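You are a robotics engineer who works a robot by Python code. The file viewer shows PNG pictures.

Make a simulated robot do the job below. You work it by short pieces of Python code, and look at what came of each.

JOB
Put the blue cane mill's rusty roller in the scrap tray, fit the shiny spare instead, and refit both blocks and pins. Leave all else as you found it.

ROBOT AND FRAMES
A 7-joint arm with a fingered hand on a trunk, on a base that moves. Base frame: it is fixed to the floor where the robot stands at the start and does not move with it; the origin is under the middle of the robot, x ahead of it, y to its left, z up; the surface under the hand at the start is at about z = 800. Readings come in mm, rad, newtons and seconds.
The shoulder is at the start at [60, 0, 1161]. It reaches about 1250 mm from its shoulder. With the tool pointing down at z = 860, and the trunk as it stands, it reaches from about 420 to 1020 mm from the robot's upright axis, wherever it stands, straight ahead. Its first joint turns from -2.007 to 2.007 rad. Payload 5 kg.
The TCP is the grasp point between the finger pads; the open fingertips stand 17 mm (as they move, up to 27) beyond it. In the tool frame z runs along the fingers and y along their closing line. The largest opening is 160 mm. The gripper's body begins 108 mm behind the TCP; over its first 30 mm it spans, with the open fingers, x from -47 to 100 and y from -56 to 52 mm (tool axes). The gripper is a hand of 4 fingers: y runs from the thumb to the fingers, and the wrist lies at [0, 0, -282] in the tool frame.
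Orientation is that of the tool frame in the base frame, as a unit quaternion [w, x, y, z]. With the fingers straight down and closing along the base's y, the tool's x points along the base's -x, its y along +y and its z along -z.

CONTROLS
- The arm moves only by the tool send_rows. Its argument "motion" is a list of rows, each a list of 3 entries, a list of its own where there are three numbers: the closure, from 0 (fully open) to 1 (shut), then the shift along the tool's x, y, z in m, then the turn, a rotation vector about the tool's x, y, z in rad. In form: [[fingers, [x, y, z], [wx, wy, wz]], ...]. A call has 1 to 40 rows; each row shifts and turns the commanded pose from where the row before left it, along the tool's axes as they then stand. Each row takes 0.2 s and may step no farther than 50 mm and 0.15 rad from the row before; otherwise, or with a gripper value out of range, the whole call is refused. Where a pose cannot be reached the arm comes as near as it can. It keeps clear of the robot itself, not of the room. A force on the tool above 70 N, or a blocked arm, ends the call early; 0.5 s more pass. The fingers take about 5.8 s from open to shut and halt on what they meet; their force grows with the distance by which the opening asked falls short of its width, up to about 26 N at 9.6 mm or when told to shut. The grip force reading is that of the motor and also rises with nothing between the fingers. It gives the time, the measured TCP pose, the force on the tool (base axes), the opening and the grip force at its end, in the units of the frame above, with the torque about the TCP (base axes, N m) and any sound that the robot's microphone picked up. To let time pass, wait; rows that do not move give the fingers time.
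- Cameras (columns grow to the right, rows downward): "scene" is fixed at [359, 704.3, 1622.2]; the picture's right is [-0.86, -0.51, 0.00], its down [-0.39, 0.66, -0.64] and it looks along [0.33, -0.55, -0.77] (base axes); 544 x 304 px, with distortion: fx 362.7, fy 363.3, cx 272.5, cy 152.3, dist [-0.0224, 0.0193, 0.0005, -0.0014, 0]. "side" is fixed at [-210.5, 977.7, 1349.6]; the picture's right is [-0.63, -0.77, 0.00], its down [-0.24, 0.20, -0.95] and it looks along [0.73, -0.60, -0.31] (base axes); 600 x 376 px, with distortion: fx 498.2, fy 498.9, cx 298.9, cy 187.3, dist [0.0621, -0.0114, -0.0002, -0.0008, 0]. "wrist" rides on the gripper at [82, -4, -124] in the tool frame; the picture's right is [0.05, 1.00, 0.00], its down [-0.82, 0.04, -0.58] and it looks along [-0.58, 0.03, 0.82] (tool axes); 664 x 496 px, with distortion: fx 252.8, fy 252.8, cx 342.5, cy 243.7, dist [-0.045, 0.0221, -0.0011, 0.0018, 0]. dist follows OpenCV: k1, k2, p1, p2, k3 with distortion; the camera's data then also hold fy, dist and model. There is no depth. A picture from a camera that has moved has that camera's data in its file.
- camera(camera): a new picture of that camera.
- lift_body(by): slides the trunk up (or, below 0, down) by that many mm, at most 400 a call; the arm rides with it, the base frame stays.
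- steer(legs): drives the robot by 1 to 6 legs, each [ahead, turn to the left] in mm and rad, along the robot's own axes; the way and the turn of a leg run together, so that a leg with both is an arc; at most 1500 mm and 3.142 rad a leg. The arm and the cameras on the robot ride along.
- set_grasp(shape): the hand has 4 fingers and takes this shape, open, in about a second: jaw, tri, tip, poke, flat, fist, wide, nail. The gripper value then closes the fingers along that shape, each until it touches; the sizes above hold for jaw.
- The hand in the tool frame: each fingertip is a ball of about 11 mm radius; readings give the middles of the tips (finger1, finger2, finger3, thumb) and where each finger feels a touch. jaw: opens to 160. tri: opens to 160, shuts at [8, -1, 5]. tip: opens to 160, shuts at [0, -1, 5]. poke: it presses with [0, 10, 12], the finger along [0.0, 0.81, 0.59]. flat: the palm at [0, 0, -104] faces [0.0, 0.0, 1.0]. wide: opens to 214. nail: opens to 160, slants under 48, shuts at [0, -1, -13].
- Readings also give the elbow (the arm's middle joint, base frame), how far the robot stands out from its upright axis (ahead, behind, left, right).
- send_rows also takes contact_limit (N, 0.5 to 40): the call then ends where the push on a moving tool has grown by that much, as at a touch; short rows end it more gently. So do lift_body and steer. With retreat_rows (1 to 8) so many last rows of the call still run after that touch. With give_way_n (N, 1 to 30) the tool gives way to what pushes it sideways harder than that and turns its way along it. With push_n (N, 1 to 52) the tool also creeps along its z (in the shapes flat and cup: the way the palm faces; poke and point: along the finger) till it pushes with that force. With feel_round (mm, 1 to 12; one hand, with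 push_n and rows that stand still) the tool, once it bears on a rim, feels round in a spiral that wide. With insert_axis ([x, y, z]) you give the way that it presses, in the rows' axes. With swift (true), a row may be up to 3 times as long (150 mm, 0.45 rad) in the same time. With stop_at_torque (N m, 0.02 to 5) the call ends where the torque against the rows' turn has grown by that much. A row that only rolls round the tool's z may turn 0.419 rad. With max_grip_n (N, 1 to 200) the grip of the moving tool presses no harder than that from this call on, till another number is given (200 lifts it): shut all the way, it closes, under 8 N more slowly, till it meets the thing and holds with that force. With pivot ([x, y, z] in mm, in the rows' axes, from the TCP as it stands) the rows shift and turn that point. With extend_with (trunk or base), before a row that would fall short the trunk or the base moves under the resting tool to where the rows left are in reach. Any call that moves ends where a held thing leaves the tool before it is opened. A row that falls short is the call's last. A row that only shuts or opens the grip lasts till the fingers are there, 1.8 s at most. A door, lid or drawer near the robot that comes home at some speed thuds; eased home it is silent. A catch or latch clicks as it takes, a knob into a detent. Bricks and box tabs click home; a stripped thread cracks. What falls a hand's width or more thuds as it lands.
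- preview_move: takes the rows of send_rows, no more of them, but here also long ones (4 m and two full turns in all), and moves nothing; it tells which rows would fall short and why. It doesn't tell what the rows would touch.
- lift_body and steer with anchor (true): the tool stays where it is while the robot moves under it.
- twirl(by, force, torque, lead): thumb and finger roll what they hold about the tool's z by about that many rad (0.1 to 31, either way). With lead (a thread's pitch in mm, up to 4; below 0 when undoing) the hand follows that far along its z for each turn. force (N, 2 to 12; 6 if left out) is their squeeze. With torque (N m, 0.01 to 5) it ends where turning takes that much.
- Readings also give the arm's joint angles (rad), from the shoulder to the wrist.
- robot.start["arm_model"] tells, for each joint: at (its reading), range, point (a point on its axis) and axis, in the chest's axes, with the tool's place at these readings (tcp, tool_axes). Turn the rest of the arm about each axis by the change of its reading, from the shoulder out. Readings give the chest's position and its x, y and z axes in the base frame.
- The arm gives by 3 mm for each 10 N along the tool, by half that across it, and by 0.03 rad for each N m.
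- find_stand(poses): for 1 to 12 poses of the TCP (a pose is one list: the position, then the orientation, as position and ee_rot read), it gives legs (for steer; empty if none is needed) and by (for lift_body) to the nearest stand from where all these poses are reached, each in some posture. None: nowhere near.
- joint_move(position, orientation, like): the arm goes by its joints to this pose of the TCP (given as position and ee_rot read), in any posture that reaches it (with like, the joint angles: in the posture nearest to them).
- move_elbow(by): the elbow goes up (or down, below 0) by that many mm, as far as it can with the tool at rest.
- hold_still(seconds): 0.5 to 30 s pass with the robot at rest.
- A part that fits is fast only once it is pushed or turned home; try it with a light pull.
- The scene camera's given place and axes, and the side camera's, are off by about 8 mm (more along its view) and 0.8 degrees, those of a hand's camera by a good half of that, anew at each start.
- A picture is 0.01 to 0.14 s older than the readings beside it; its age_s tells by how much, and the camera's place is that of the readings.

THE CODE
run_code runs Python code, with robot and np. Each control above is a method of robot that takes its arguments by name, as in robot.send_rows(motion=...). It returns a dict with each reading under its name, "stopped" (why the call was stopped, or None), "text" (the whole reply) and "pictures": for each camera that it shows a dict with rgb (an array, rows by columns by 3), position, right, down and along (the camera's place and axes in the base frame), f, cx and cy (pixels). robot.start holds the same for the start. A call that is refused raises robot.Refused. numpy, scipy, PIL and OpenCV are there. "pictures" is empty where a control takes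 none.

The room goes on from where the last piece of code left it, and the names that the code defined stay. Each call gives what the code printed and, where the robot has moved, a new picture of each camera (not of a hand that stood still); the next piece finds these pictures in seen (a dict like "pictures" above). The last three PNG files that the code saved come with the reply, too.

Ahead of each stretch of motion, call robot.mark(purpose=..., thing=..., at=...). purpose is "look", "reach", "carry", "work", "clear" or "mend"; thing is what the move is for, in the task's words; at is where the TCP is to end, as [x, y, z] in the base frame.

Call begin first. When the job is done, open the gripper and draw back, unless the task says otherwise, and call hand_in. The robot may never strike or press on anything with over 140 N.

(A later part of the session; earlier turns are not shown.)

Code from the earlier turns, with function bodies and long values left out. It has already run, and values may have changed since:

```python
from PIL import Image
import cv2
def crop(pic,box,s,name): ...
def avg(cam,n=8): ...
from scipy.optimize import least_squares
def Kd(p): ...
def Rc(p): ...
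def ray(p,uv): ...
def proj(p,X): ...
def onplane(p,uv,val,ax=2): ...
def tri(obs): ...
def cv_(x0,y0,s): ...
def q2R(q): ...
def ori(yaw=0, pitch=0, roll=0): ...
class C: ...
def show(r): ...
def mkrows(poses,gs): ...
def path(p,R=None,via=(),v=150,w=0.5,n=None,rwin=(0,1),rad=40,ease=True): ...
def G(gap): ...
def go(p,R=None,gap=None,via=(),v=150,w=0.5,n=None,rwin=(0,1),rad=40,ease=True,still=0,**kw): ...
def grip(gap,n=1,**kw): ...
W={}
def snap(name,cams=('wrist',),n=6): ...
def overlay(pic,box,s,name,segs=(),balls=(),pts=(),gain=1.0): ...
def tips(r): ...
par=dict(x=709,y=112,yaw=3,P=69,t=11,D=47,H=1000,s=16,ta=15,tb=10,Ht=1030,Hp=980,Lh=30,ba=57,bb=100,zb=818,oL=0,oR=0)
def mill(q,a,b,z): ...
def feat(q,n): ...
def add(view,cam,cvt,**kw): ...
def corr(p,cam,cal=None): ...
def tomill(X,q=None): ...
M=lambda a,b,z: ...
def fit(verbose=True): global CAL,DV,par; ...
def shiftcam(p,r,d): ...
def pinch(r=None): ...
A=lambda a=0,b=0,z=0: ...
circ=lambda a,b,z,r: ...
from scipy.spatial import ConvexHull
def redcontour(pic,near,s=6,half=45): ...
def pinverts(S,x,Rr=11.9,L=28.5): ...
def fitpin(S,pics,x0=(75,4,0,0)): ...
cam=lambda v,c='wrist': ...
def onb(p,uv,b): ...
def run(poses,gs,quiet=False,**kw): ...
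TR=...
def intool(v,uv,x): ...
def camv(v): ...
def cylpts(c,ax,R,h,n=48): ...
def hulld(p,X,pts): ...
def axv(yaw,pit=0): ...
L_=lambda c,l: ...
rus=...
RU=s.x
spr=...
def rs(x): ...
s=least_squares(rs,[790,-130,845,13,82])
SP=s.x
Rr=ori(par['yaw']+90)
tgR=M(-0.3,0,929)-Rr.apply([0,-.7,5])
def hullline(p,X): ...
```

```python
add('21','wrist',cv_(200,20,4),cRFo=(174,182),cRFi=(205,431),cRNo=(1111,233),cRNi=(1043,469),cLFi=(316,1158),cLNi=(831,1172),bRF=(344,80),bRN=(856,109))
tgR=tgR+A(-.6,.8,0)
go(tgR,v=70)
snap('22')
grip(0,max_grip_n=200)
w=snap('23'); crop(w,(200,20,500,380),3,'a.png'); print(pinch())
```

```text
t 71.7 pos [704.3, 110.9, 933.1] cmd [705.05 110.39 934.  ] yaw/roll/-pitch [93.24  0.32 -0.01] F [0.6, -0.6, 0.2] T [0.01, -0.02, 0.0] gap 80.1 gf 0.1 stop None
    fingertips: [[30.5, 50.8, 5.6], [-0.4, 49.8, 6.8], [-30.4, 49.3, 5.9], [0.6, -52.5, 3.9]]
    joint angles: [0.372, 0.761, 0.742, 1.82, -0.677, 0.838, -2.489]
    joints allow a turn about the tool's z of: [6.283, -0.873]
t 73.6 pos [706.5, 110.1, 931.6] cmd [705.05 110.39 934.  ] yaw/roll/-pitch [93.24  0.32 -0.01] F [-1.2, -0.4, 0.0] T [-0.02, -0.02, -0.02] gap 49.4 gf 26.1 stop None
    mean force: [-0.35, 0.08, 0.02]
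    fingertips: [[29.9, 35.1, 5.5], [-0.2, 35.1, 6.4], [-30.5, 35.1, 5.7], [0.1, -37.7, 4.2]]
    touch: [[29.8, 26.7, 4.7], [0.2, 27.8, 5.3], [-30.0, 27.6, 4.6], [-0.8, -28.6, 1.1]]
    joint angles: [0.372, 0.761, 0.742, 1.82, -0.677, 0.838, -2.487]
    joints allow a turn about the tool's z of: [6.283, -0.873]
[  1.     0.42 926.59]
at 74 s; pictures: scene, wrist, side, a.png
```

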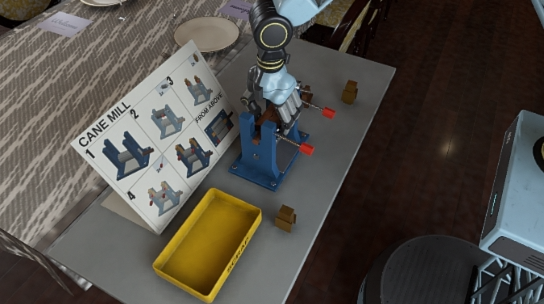

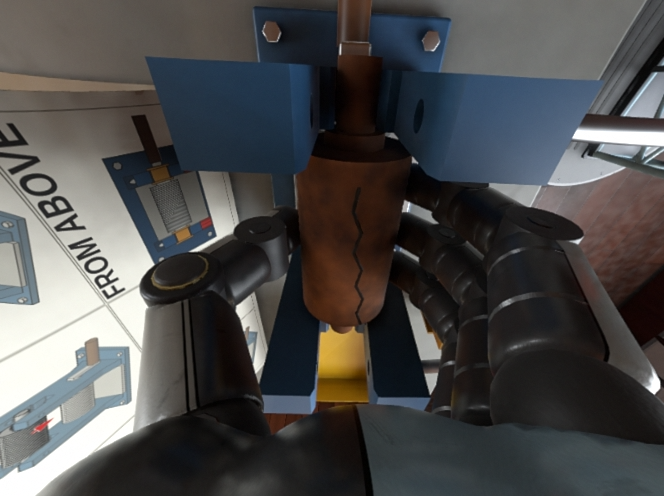

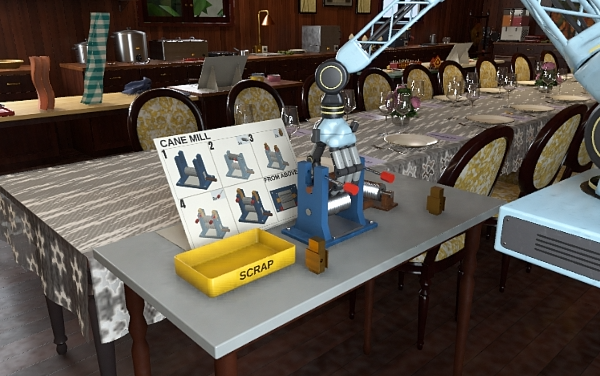

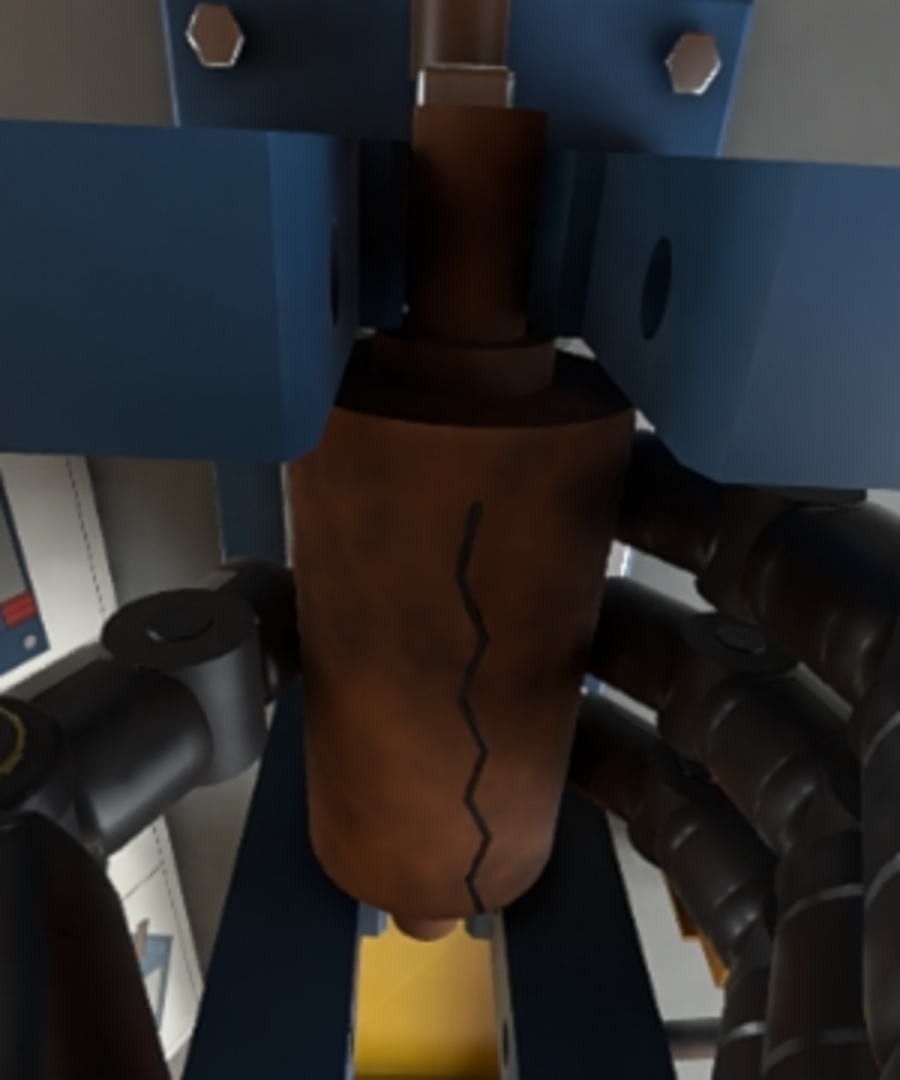

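```python
rolP=(C.p.copy(),C.R)
robot.mark(purpose="carry",thing="rusty roller",at=[680,428,832])
go(C.p+[0,0,115],v=60,still=2)
w=snap('24',('wrist','side')); crop(w,(200,20,500,380),3,'a.png'); print(pinch())
```

```text
t 76.7 pos [705.1, 110.3, 1048.8] cmd [ 705.05  110.39 1049.  ] yaw/roll/-pitch [93.24  0.32 -0.01] F [0.4, 0.9, -7.9] T [0.01, 0.0, 0.01] gap 48.7 gf 26.2 stop None
    mean force: [-0.06, -0.14, -8.19]
    fingertips: [[30.1, 34.1, 7.4], [0.1, 34.0, 7.5], [-30.5, 35.1, 5.7], [0.1, -37.7, 4.2]]
    touch: [[29.6, 26.8, 4.8], [-0.5, 27.0, 6.0], [-30.3, 26.8, 4.8], [-0.1, -27.9, 3.9]]
    joint angles: [0.447, 0.63, 0.85, 1.765, -0.55, 1.007, -2.581]
    joints allow a turn about the tool's z of: [6.283, -0.873]
[  -0.38    0.71 1043.79]
at 77 s; pictures: scene, wrist, side, a.png
```

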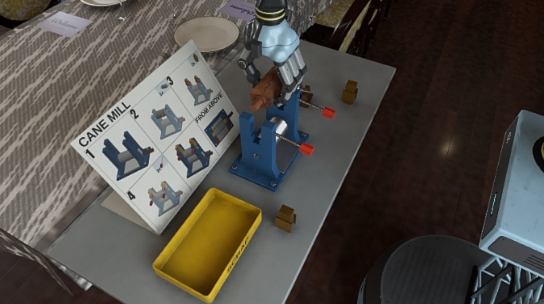

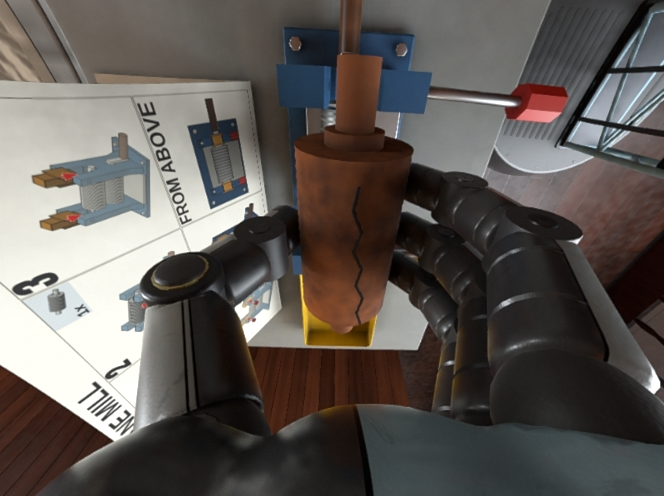

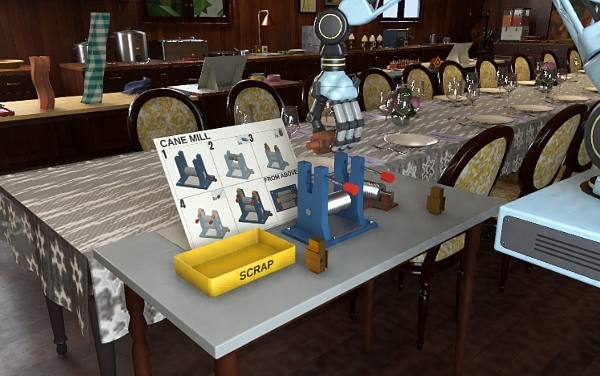

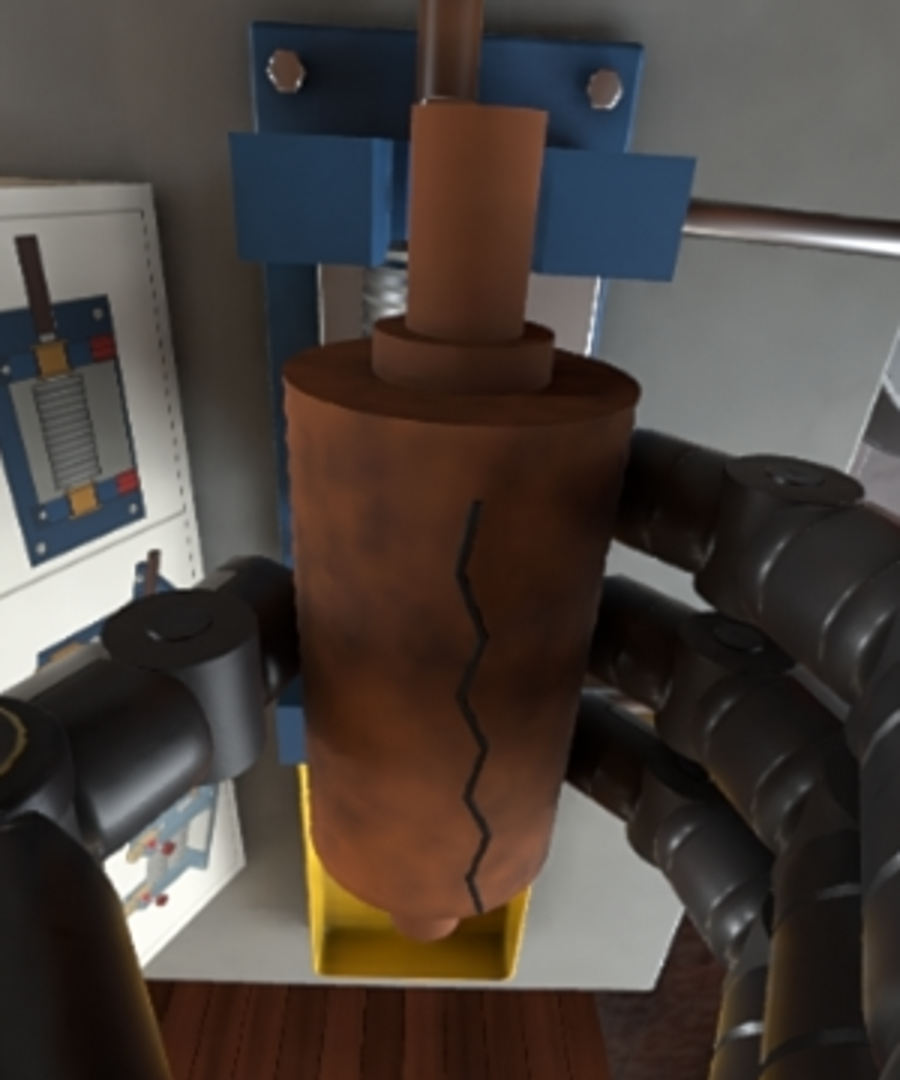

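```python
go([680,430,885],via=[[680,430,1052]],v=160,rad=80)
w=snap('25',('wrist','side','scene'))
overlay(cam('25'),(180,10,540,370),3,'a.png',segs=[np.array(TR+TR[:1])])
```

```text
t 80.8 pos [681.1, 429.8, 883.4] cmd [680. 430. 885.] yaw/roll/-pitch [93.65 -0.01 -0.16] F [0.7, -0.7, -8.8] T [0.0, -0.02, 0.0] gap 48.6 gf 26.1 stop None
    fingertips: [[30.3, 33.3, 6.1], [0.1, 34.0, 7.5], [-30.5, 35.1, 5.7], [0.1, -37.7, 4.2]]
    touch: [[30.2, 26.1, 5.0], [0.5, 25.5, 5.8], [-30.0, 26.6, 5.0], [1.0, -28.0, 3.2]]
    joint angles: [-0.168, 0.963, 0.693, 1.524, -0.717, 0.92, -2.11]
    joints allow a turn about the tool's z of: [6.283, -1.047]
at 81 s; pictures: scene, wrist, side, a.png
```

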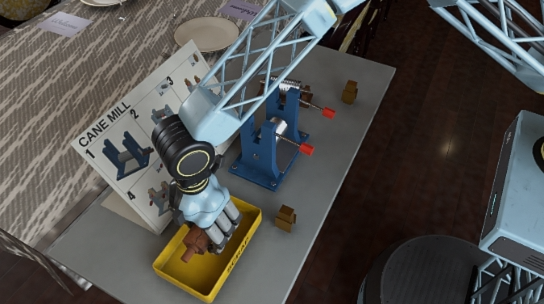

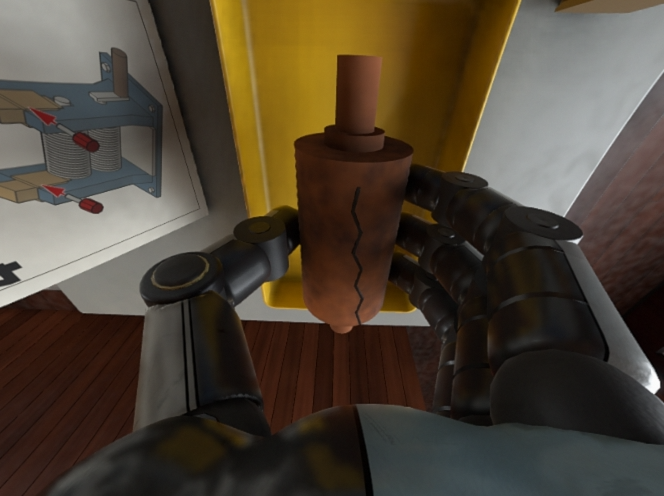

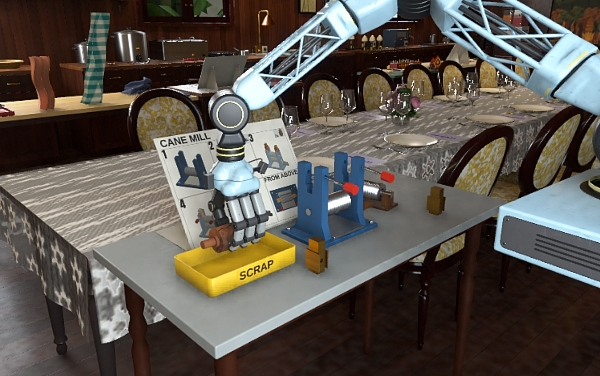

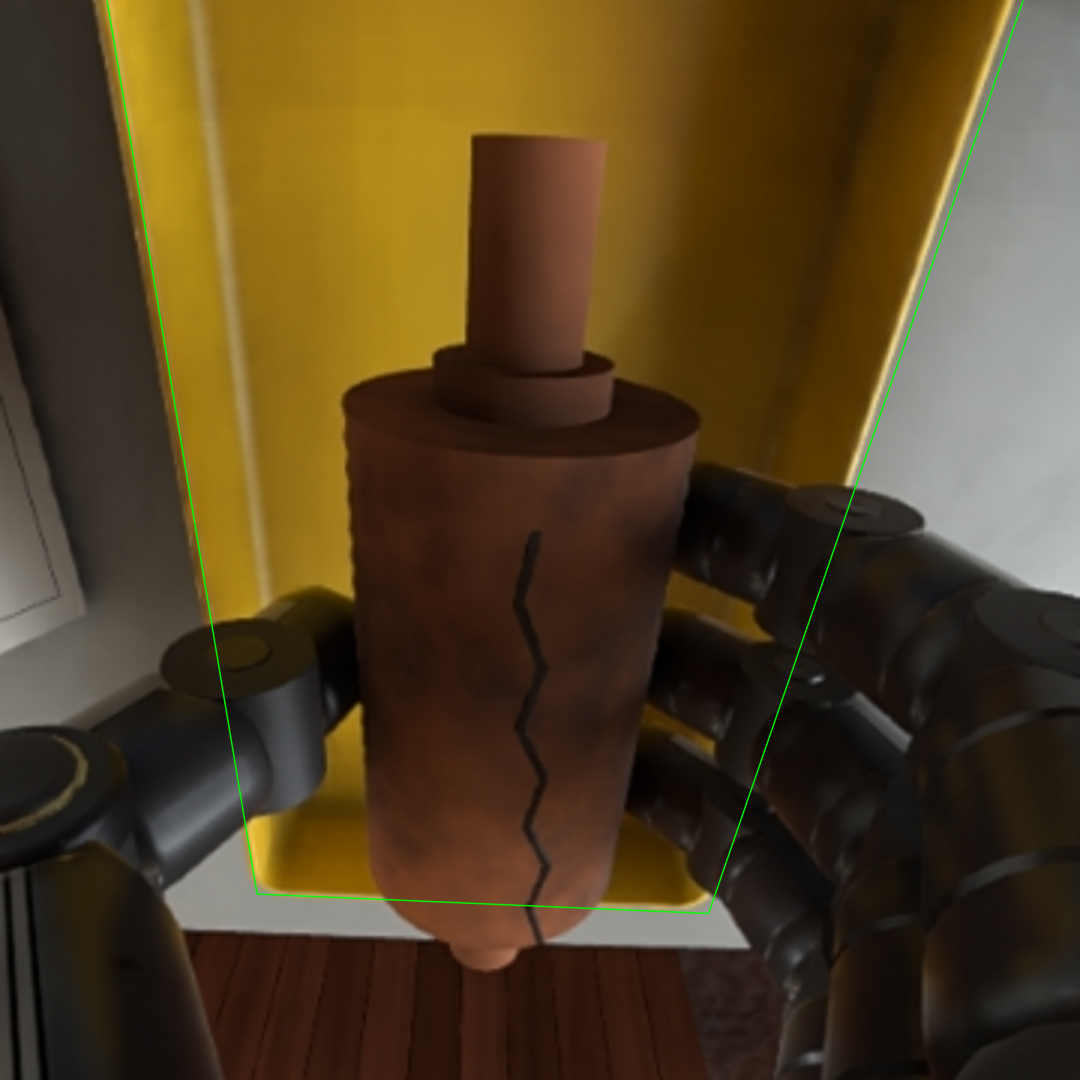

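```python
go([681.5,430,841],v=70)
go([681.5,430,822],v=10,ease=False,contact_limit=6)
w=snap('26',('wrist','side')); crop(W['26']['side']['rgb'],(165,185,315,305),7,'a.png')
```

```text
t 82.2 pos [683.2, 430.0, 838.6] cmd [681.5 430.  841. ] yaw/roll/-pitch [93.56  0.08 -0.08] F [0.2, 0.5, -8.3] T [0.02, 0.0, 0.01] gap 48.6 gf 26.5 stop None
    fingertips: [[30.3, 33.3, 6.1], [0.1, 34.0, 7.5], [-30.5, 35.1, 5.7], [0.1, -37.7, 4.2]]
    touch: [[30.6, 26.0, 4.1], [0.2, 26.6, 6.3], [-28.7, 27.7, 4.6], [0.2, -27.9, 3.3]]
    joint angles: [-0.187, 1.018, 0.658, 1.517, -0.747, 0.869, -2.094]
    joints allow a turn about the tool's z of: [6.283, -1.047]
t 84.2 pos [680.5, 431.6, 829.1] cmd [681.5 430.  829.1] yaw/roll/-pitch [93.56  0.08 -0.08] F [-0.2, 0.2, -6.0] T [0.03, 0.01, 0.0] gap 48.6 gf 26.4 stop stopped in row 8: the force on the tool changed by as much as was asked; the commanded pose now lies on the row's line, as far along as the tool got
    fingertips: [[30.3, 33.3, 6.1], [0.1, 34.0, 7.5], [-29.7, 33.8, 6.1], [0.1, -37.7, 4.2]]
    touch: [[29.8, 25.3, 4.8], [-0.6, 26.3, 5.0], [-30.0, 27.0, 4.7], [0.0, -27.7, 3.0]]
    joint angles: [-0.183, 1.035, 0.667, 1.515, -0.77, 0.866, -2.08]
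    joints allow a turn about the tool's z of: [6.283, -1.047]
    stopped in row 8: the force on the tool changed by as much as was asked; the commanded pose now lies on the row's line, as far along as the tool got
at 84 s; pictures: scene, wrist, side, a.png
```

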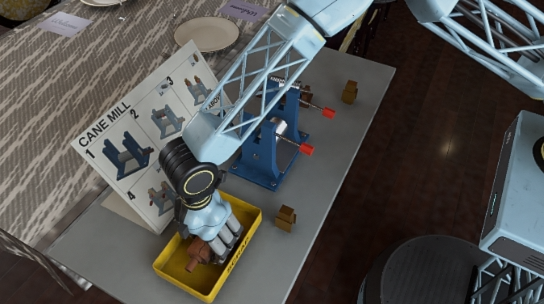

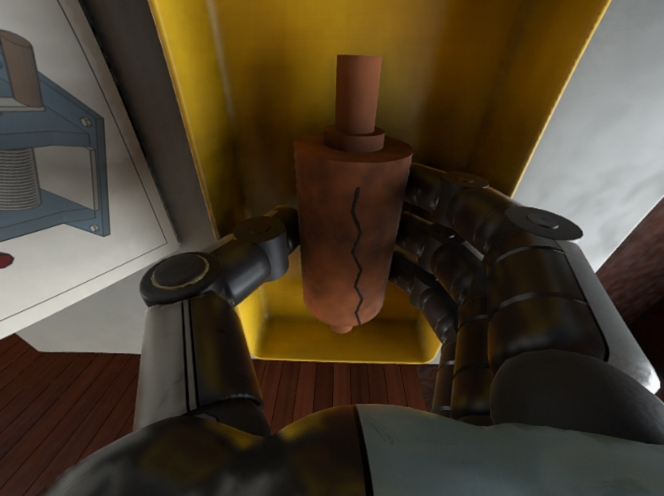

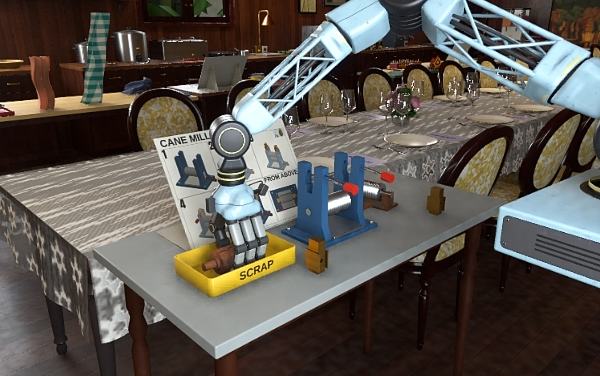

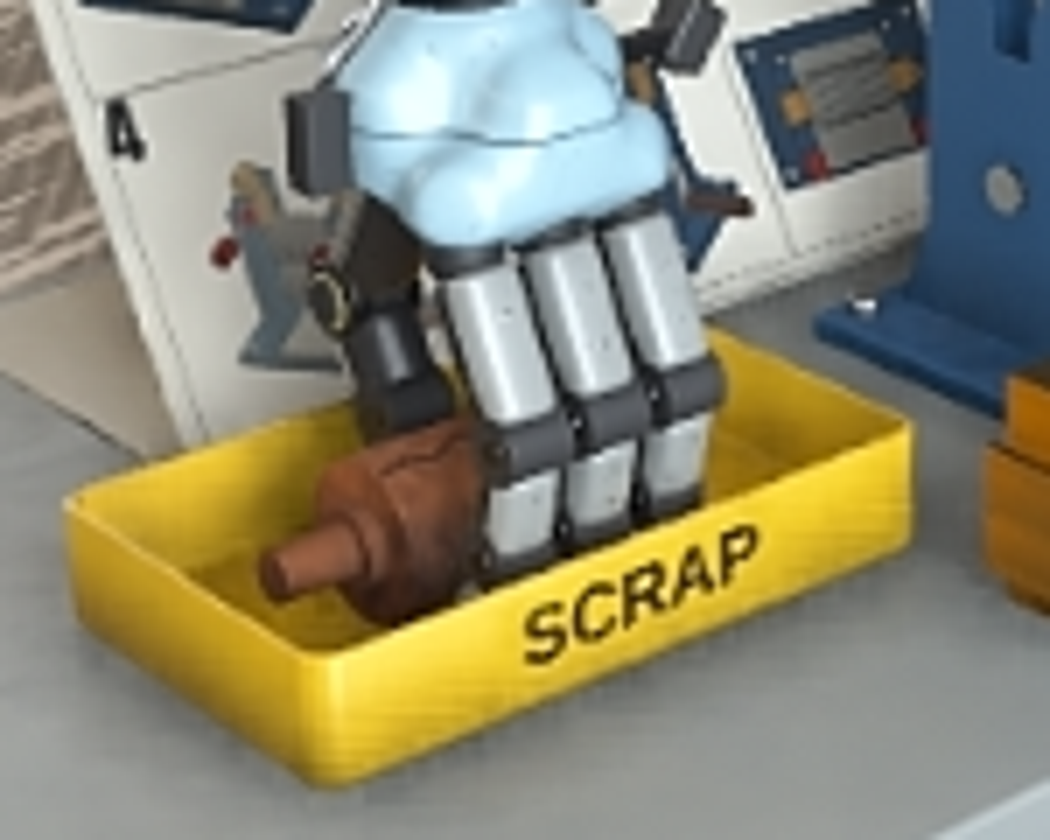

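```python
robot.mark(purpose="clear",thing="rusty roller",at=[681,430,900])
go(C.p+[0,0,-.5],gap=62,n=1,still=3)
Rs=ori(SP[3]); tgS=SP[:3]+[0,0,-6.5]-Rs.apply([0,-.7,5])
robot.mark(purpose="reach",thing="shiny spare roller",at=tgS.tolist())
ps=path(tgS+[0,0,62],Rs,via=[[681.5,430,1075],[730,40,1085],tgS+[0,0,225]],v=210,rad=80,rwin=(.25,.85))
run(ps,[G(62) if i<5 else G(80) for i in range(len(ps))])
w=snap('27',('wrist','side','scene'))
overlay(cam('27'),(200,20,500,330),4,'a.png',segs=[hullline(cam('27'),cylpts(SP[:3],axv(SP[3]),27,50)),hullline(cam('27'),cylpts(SP[:3],axv(SP[3]),8,84))],gain=1.2)
```

```text
t 86.0 pos [681.4, 431.2, 829.0] cmd [681.5 430.  828.6] yaw/roll/-pitch [93.56 -0.08 -0.08] F [0.7, -0.6, 0.1] T [0.01, 0.0, -0.03] gap 61.1 gf 0.0 stop None
    mean force: [-0.09, -0.18, -0.14]
    fingertips: [[29.4, 41.2, 6.4], [0.1, 42.6, 6.6], [-29.7, 40.4, 6.0], [-0.1, -44.0, 5.4]]
    joint angles: [-0.183, 1.035, 0.665, 1.517, -0.771, 0.864, -2.079]
    joints allow a turn about the tool's z of: [6.283, -1.047]
t 92.7 pos [794.4, -128.6, 904.6] cmd [ 794.01 -128.66  905.41] yaw/roll/-pitch [12.97  0.01  0.11] F [0.3, 0.0, 0.3] T [0.02, 0.03, 0.01] gap 79.1 gf 0.0 stop None
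    fingertips: [[30.0, 49.5, 5.9], [-0.6, 49.9, 7.1], [-30.5, 50.2, 5.9], [0.0, -52.4, 5.3]]
    joint angles: [0.445, 0.836, 0.408, 1.552, -0.408, 0.841, -1.681]
    joints allow a turn about the tool's z of: [5.585, -1.745]
at 93 s; pictures: scene, wrist, side, a.png
```

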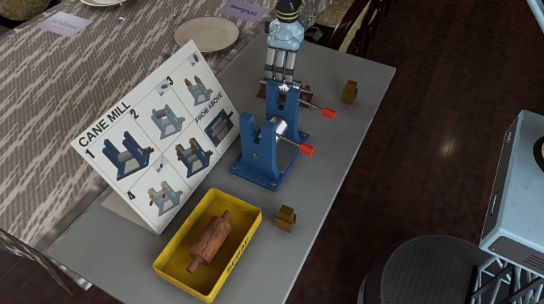

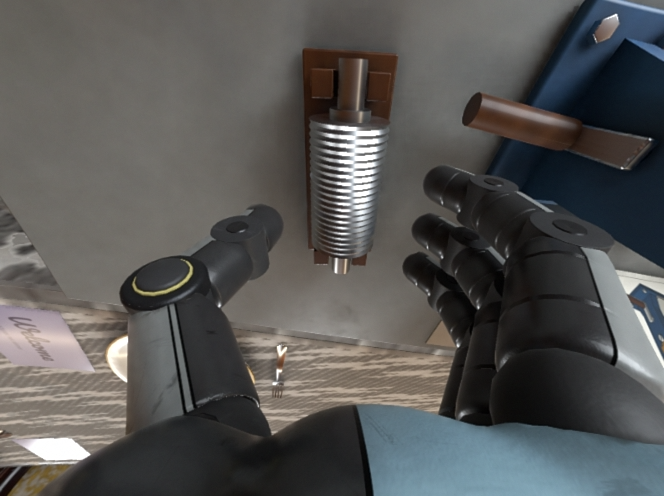

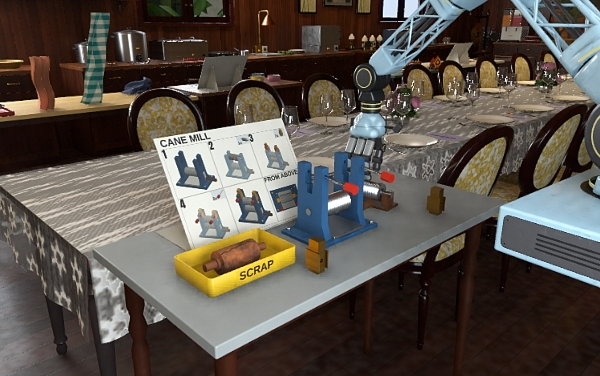

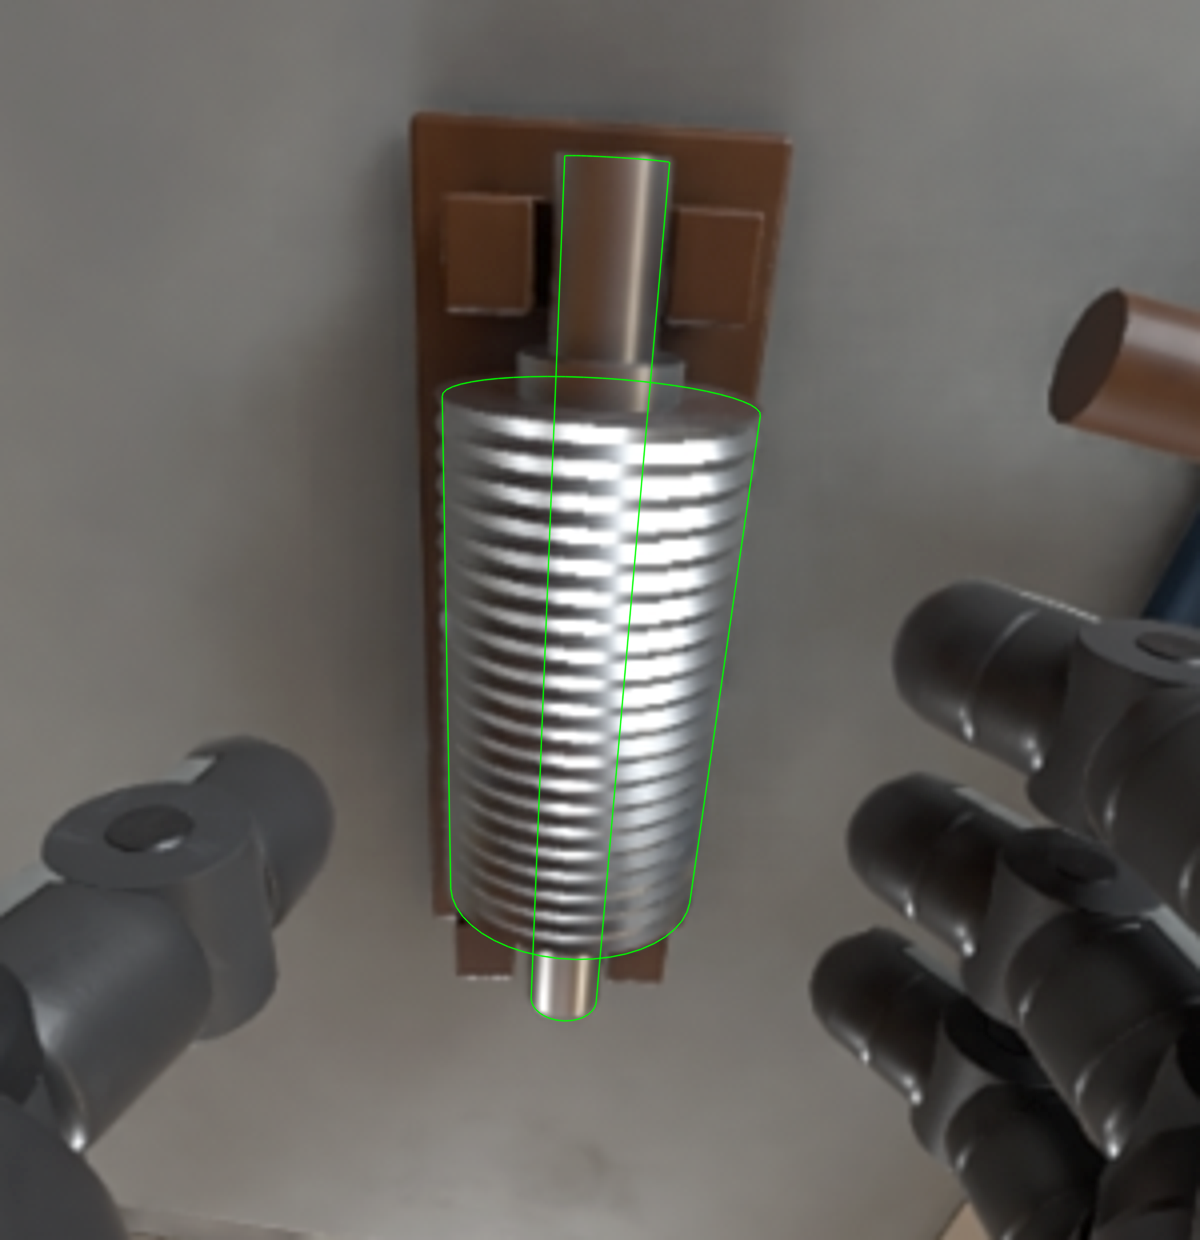

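```python
tgS=tgS+Rs.apply([0.3,-.5,0.5])
go(tgS,v=70)
grip(0)
w=snap('28'); crop(w,(200,20,500,380),3,'a.png')
```

```text
t 94.2 pos [795.3, -129.0, 843.2] cmd [ 793.83 -129.22  842.91] yaw/roll/-pitch [12.97  0.01  0.11] F [-0.4, -0.5, -0.1] T [-0.02, -0.01, -0.01] gap 79.1 gf 0.1 stop None
    fingertips: [[30.0, 49.5, 5.9], [-0.6, 49.9, 7.1], [-30.5, 50.2, 5.9], [0.0, -52.4, 5.3]]
    joint angles: [0.424, 0.918, 0.375, 1.548, -0.438, 0.761, -1.66]
    joints allow a turn about the tool's z of: [5.76, -1.745]
t 96.3 pos [795.2, -129.2, 842.7] cmd [ 793.83 -129.22  842.91] yaw/roll/-pitch [12.97  0.01  0.11] F [-0.5, -0.6, 0.3] T [0.01, 0.02, -0.04] gap 49.1 gf 26.3 stop None
    mean force: [-0.1, 0.08, 0.0]
    fingertips: [[30.0, 34.4, 6.0], [0.8, 35.2, 6.0], [-30.7, 34.5, 5.6], [1.1, -37.0, 3.6]]
    touch: [[30.3, 26.6, 4.6], [-0.2, 26.6, 4.5], [-30.5, 27.3, 4.5], [-0.2, -27.6, 3.3]]
    joint angles: [0.424, 0.918, 0.375, 1.548, -0.438, 0.761, -1.66]
    joints allow a turn about the tool's z of: [5.76, -1.745]
at 96 s; pictures: scene, wrist, side, a.png
```

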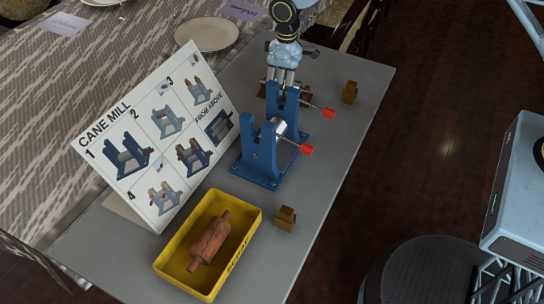

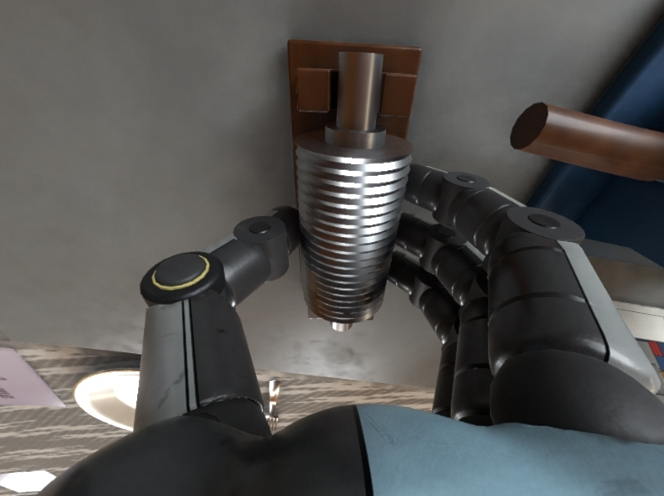

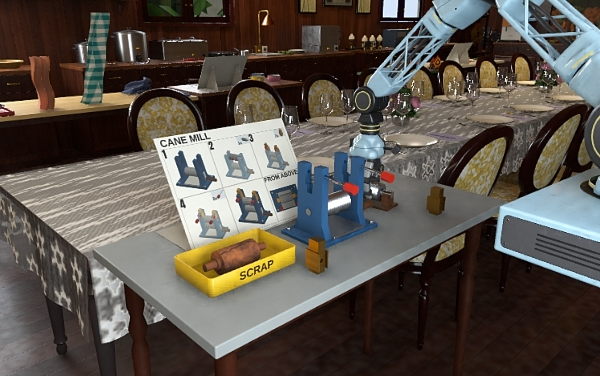

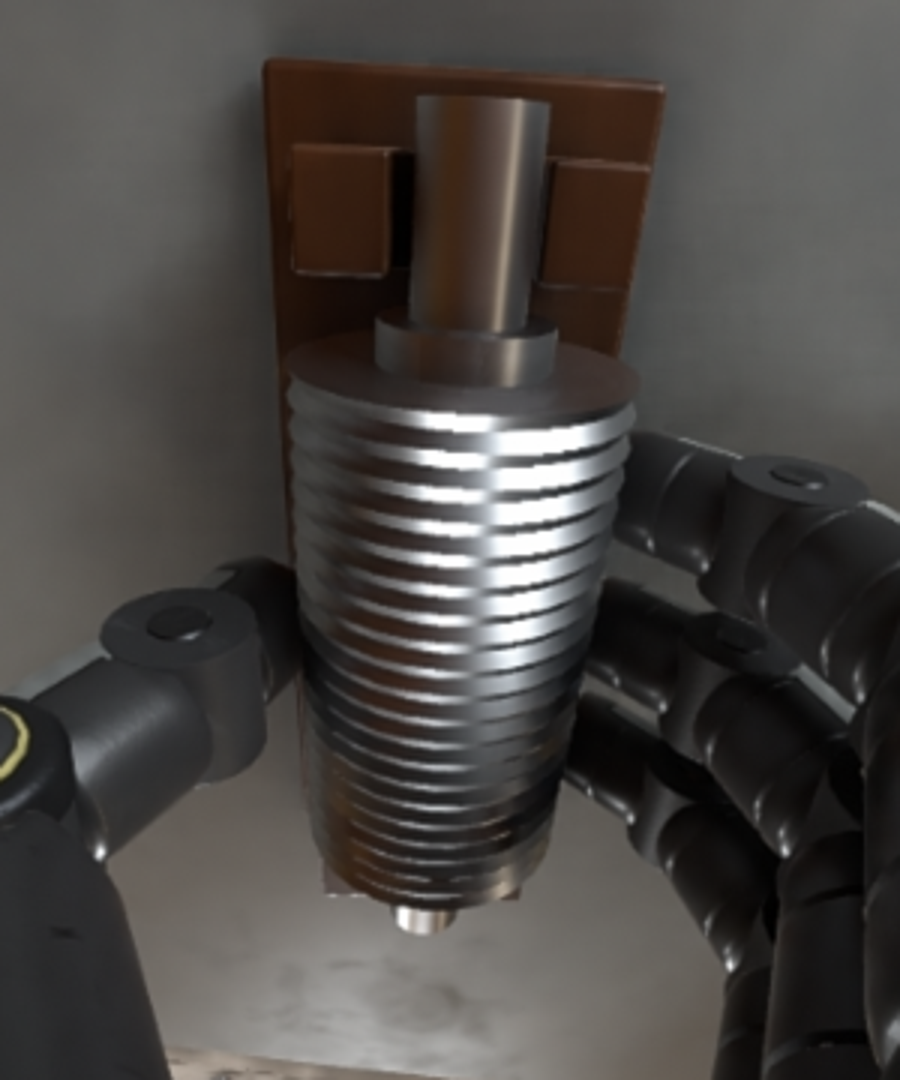

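```python
tg=rolP[0]+A(0.3,1,0)
robot.mark(purpose="carry",thing="shiny spare roller",at=tg.tolist())
go(tg+[0,0,115],Rr,via=[[C.p[0],C.p[1],1075],tg+[15,-40,140]],v=130,rad=70,rwin=(.25,.92))
w=snap('29',('wrist','side')); print(pinch())
Image.fromarray(np.hstack([cv2.resize(W[v]['wrist']['rgb'][20:350,265:445],None,fx=4,fy=4,interpolation=cv2.INTER_CUBIC) for v in('24','29')])).save('a.png')
```

```text
t 102.1 pos [704.9, 111.1, 1049.0] cmd [ 705.29  111.4  1049.  ] yaw/roll/-pitch [93.49  0.17  0.16] F [0.8, -0.1, -8.4] T [-0.01, 0.04, -0.04] gap 49.3 gf 25.7 stop None
    fingertips: [[30.0, 34.4, 6.0], [0.8, 35.2, 6.0], [-30.7, 34.5, 5.6], [1.1, -37.0, 3.6]]
    touch: [[30.7, 27.3, 4.4], [0.4, 26.5, 4.2], [-30.6, 27.2, 3.9], [0.0, -27.7, 2.5]]
    joint angles: [0.442, 0.623, 0.846, 1.765, -0.546, 1.009, -2.585]
    joints allow a turn about the tool's z of: [6.283, -0.873]
[  -0.52    1.51 1044.  ]
at 102 s; pictures: scene, wrist, side, a.png
```

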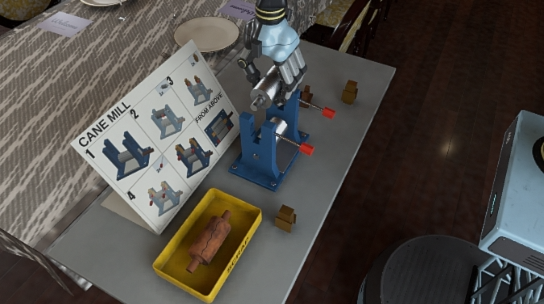

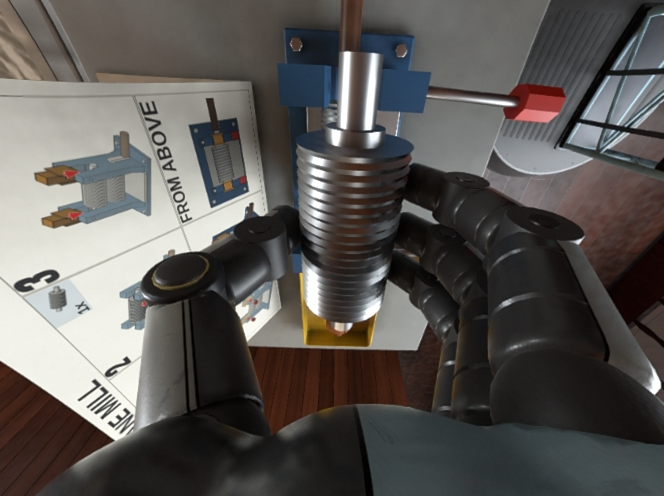

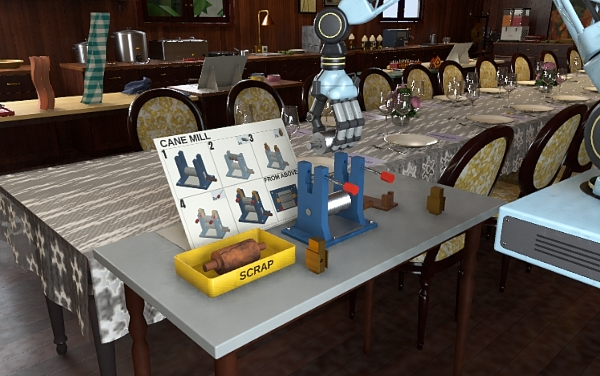

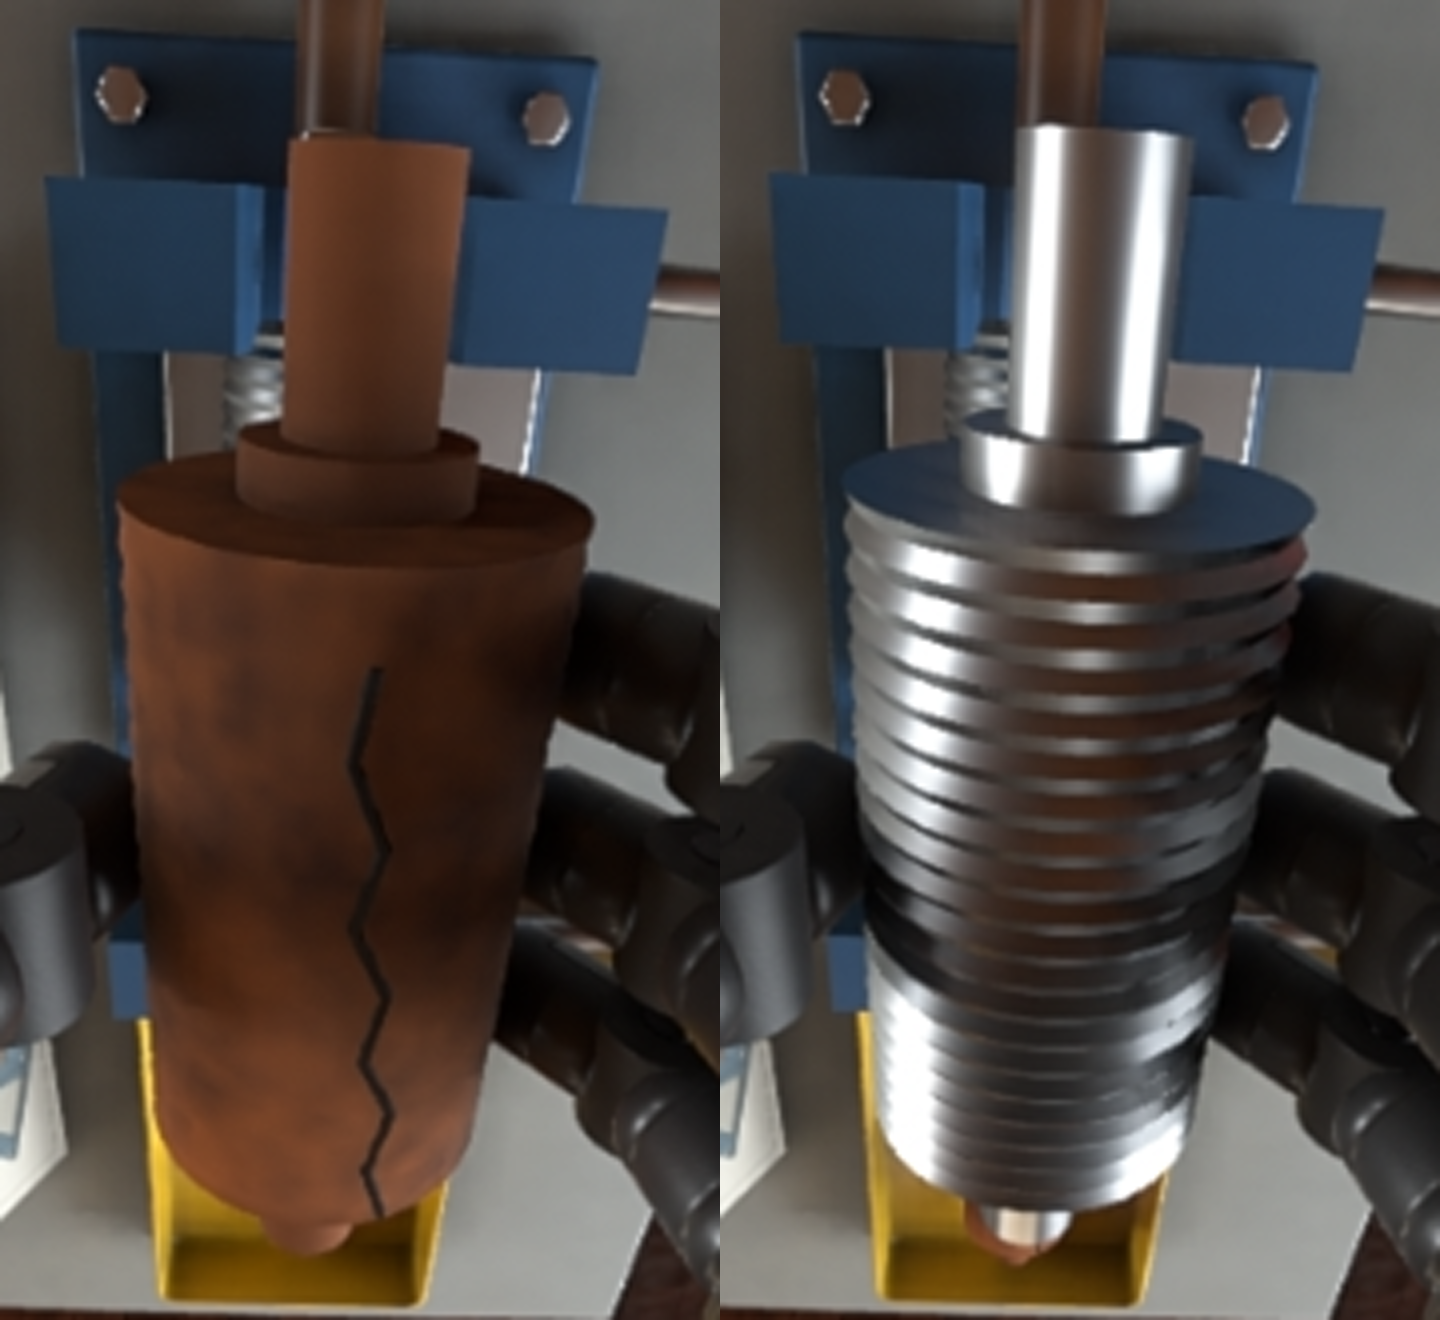

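```python
go([tg[0],tg[1],962],v=65)
snap('30')
go([tg[0],tg[1],929],v=14,ease=False,contact_limit=7)
w=snap('31',('wrist','side')); print(pinch())
def pair(vs,box,s,name,g=1.0,c='wrist'):
    im=np.hstack([cv2.resize(W[v][c]['rgb'][box[1]:box[3],box[0]:box[2]],None,fx=s,fy=s,interpolation=cv2.INTER_CUBIC) for v in vs])
    Image.fromarray((255*(im/255.)**(1/g)).astype(np.uint8)).save(name)
pair(('23','31'),(265,20,445,420),3.5,'a.png',1.5)
pair(('0','31'),(285,145,365,235),9,'b.png',1.2,'side')
```

```text
t 104.4 pos [706.2, 111.3, 962.3] cmd [705.29 111.4  962.  ] yaw/roll/-pitch [93.4   0.25  0.24] F [-0.2, -0.5, -8.2] T [0.04, 0.03, -0.01] gap 49.3 gf 26.0 stop None
    fingertips: [[30.0, 34.4, 6.0], [0.8, 35.2, 6.0], [-30.7, 34.5, 5.6], [1.1, -37.0, 3.6]]
    touch: [[30.6, 27.9, 3.7], [0.5, 27.0, 3.9], [-30.1, 26.8, 4.0], [-0.5, -28.0, 3.0]]
    joint angles: [0.386, 0.721, 0.764, 1.812, -0.639, 0.878, -2.517]
    joints allow a turn about the tool's z of: [6.283, -0.873]
t 107.4 pos [704.7, 110.4, 933.6] cmd [705.29 111.4  933.6 ] yaw/roll/-pitch [93.49  0.25  0.24] F [-0.4, -0.5, -7.6] T [0.02, 0.02, -0.02] gap 49.3 gf 25.1 stop stopped in row 12: the force on the tool changed by as much as was asked; the commanded pose now lies on the row's line, as far along as the tool got
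    fingertips: [[30.0, 34.4, 6.0], [0.4, 34.1, 6.0], [-30.4, 33.3, 6.3], [0.5, -37.3, 5.1]]
    touch: [[30.3, 27.2, 3.6], [0.3, 26.8, 3.3], [-29.6, 26.2, 3.7], [-0.7, -27.5, 2.9]]
    joint angles: [0.365, 0.754, 0.735, 1.82, -0.67, 0.838, -2.494]
    joints allow a turn about the tool's z of: [6.283, -0.873]
    stopped in row 12: the force on the tool changed by as much as was asked; the commanded pose now lies on the row's line, as far along as the tool got
[ -0.77   0.81 928.59]
at 107 s; pictures: scene, wrist, side, a.png, b.png
```

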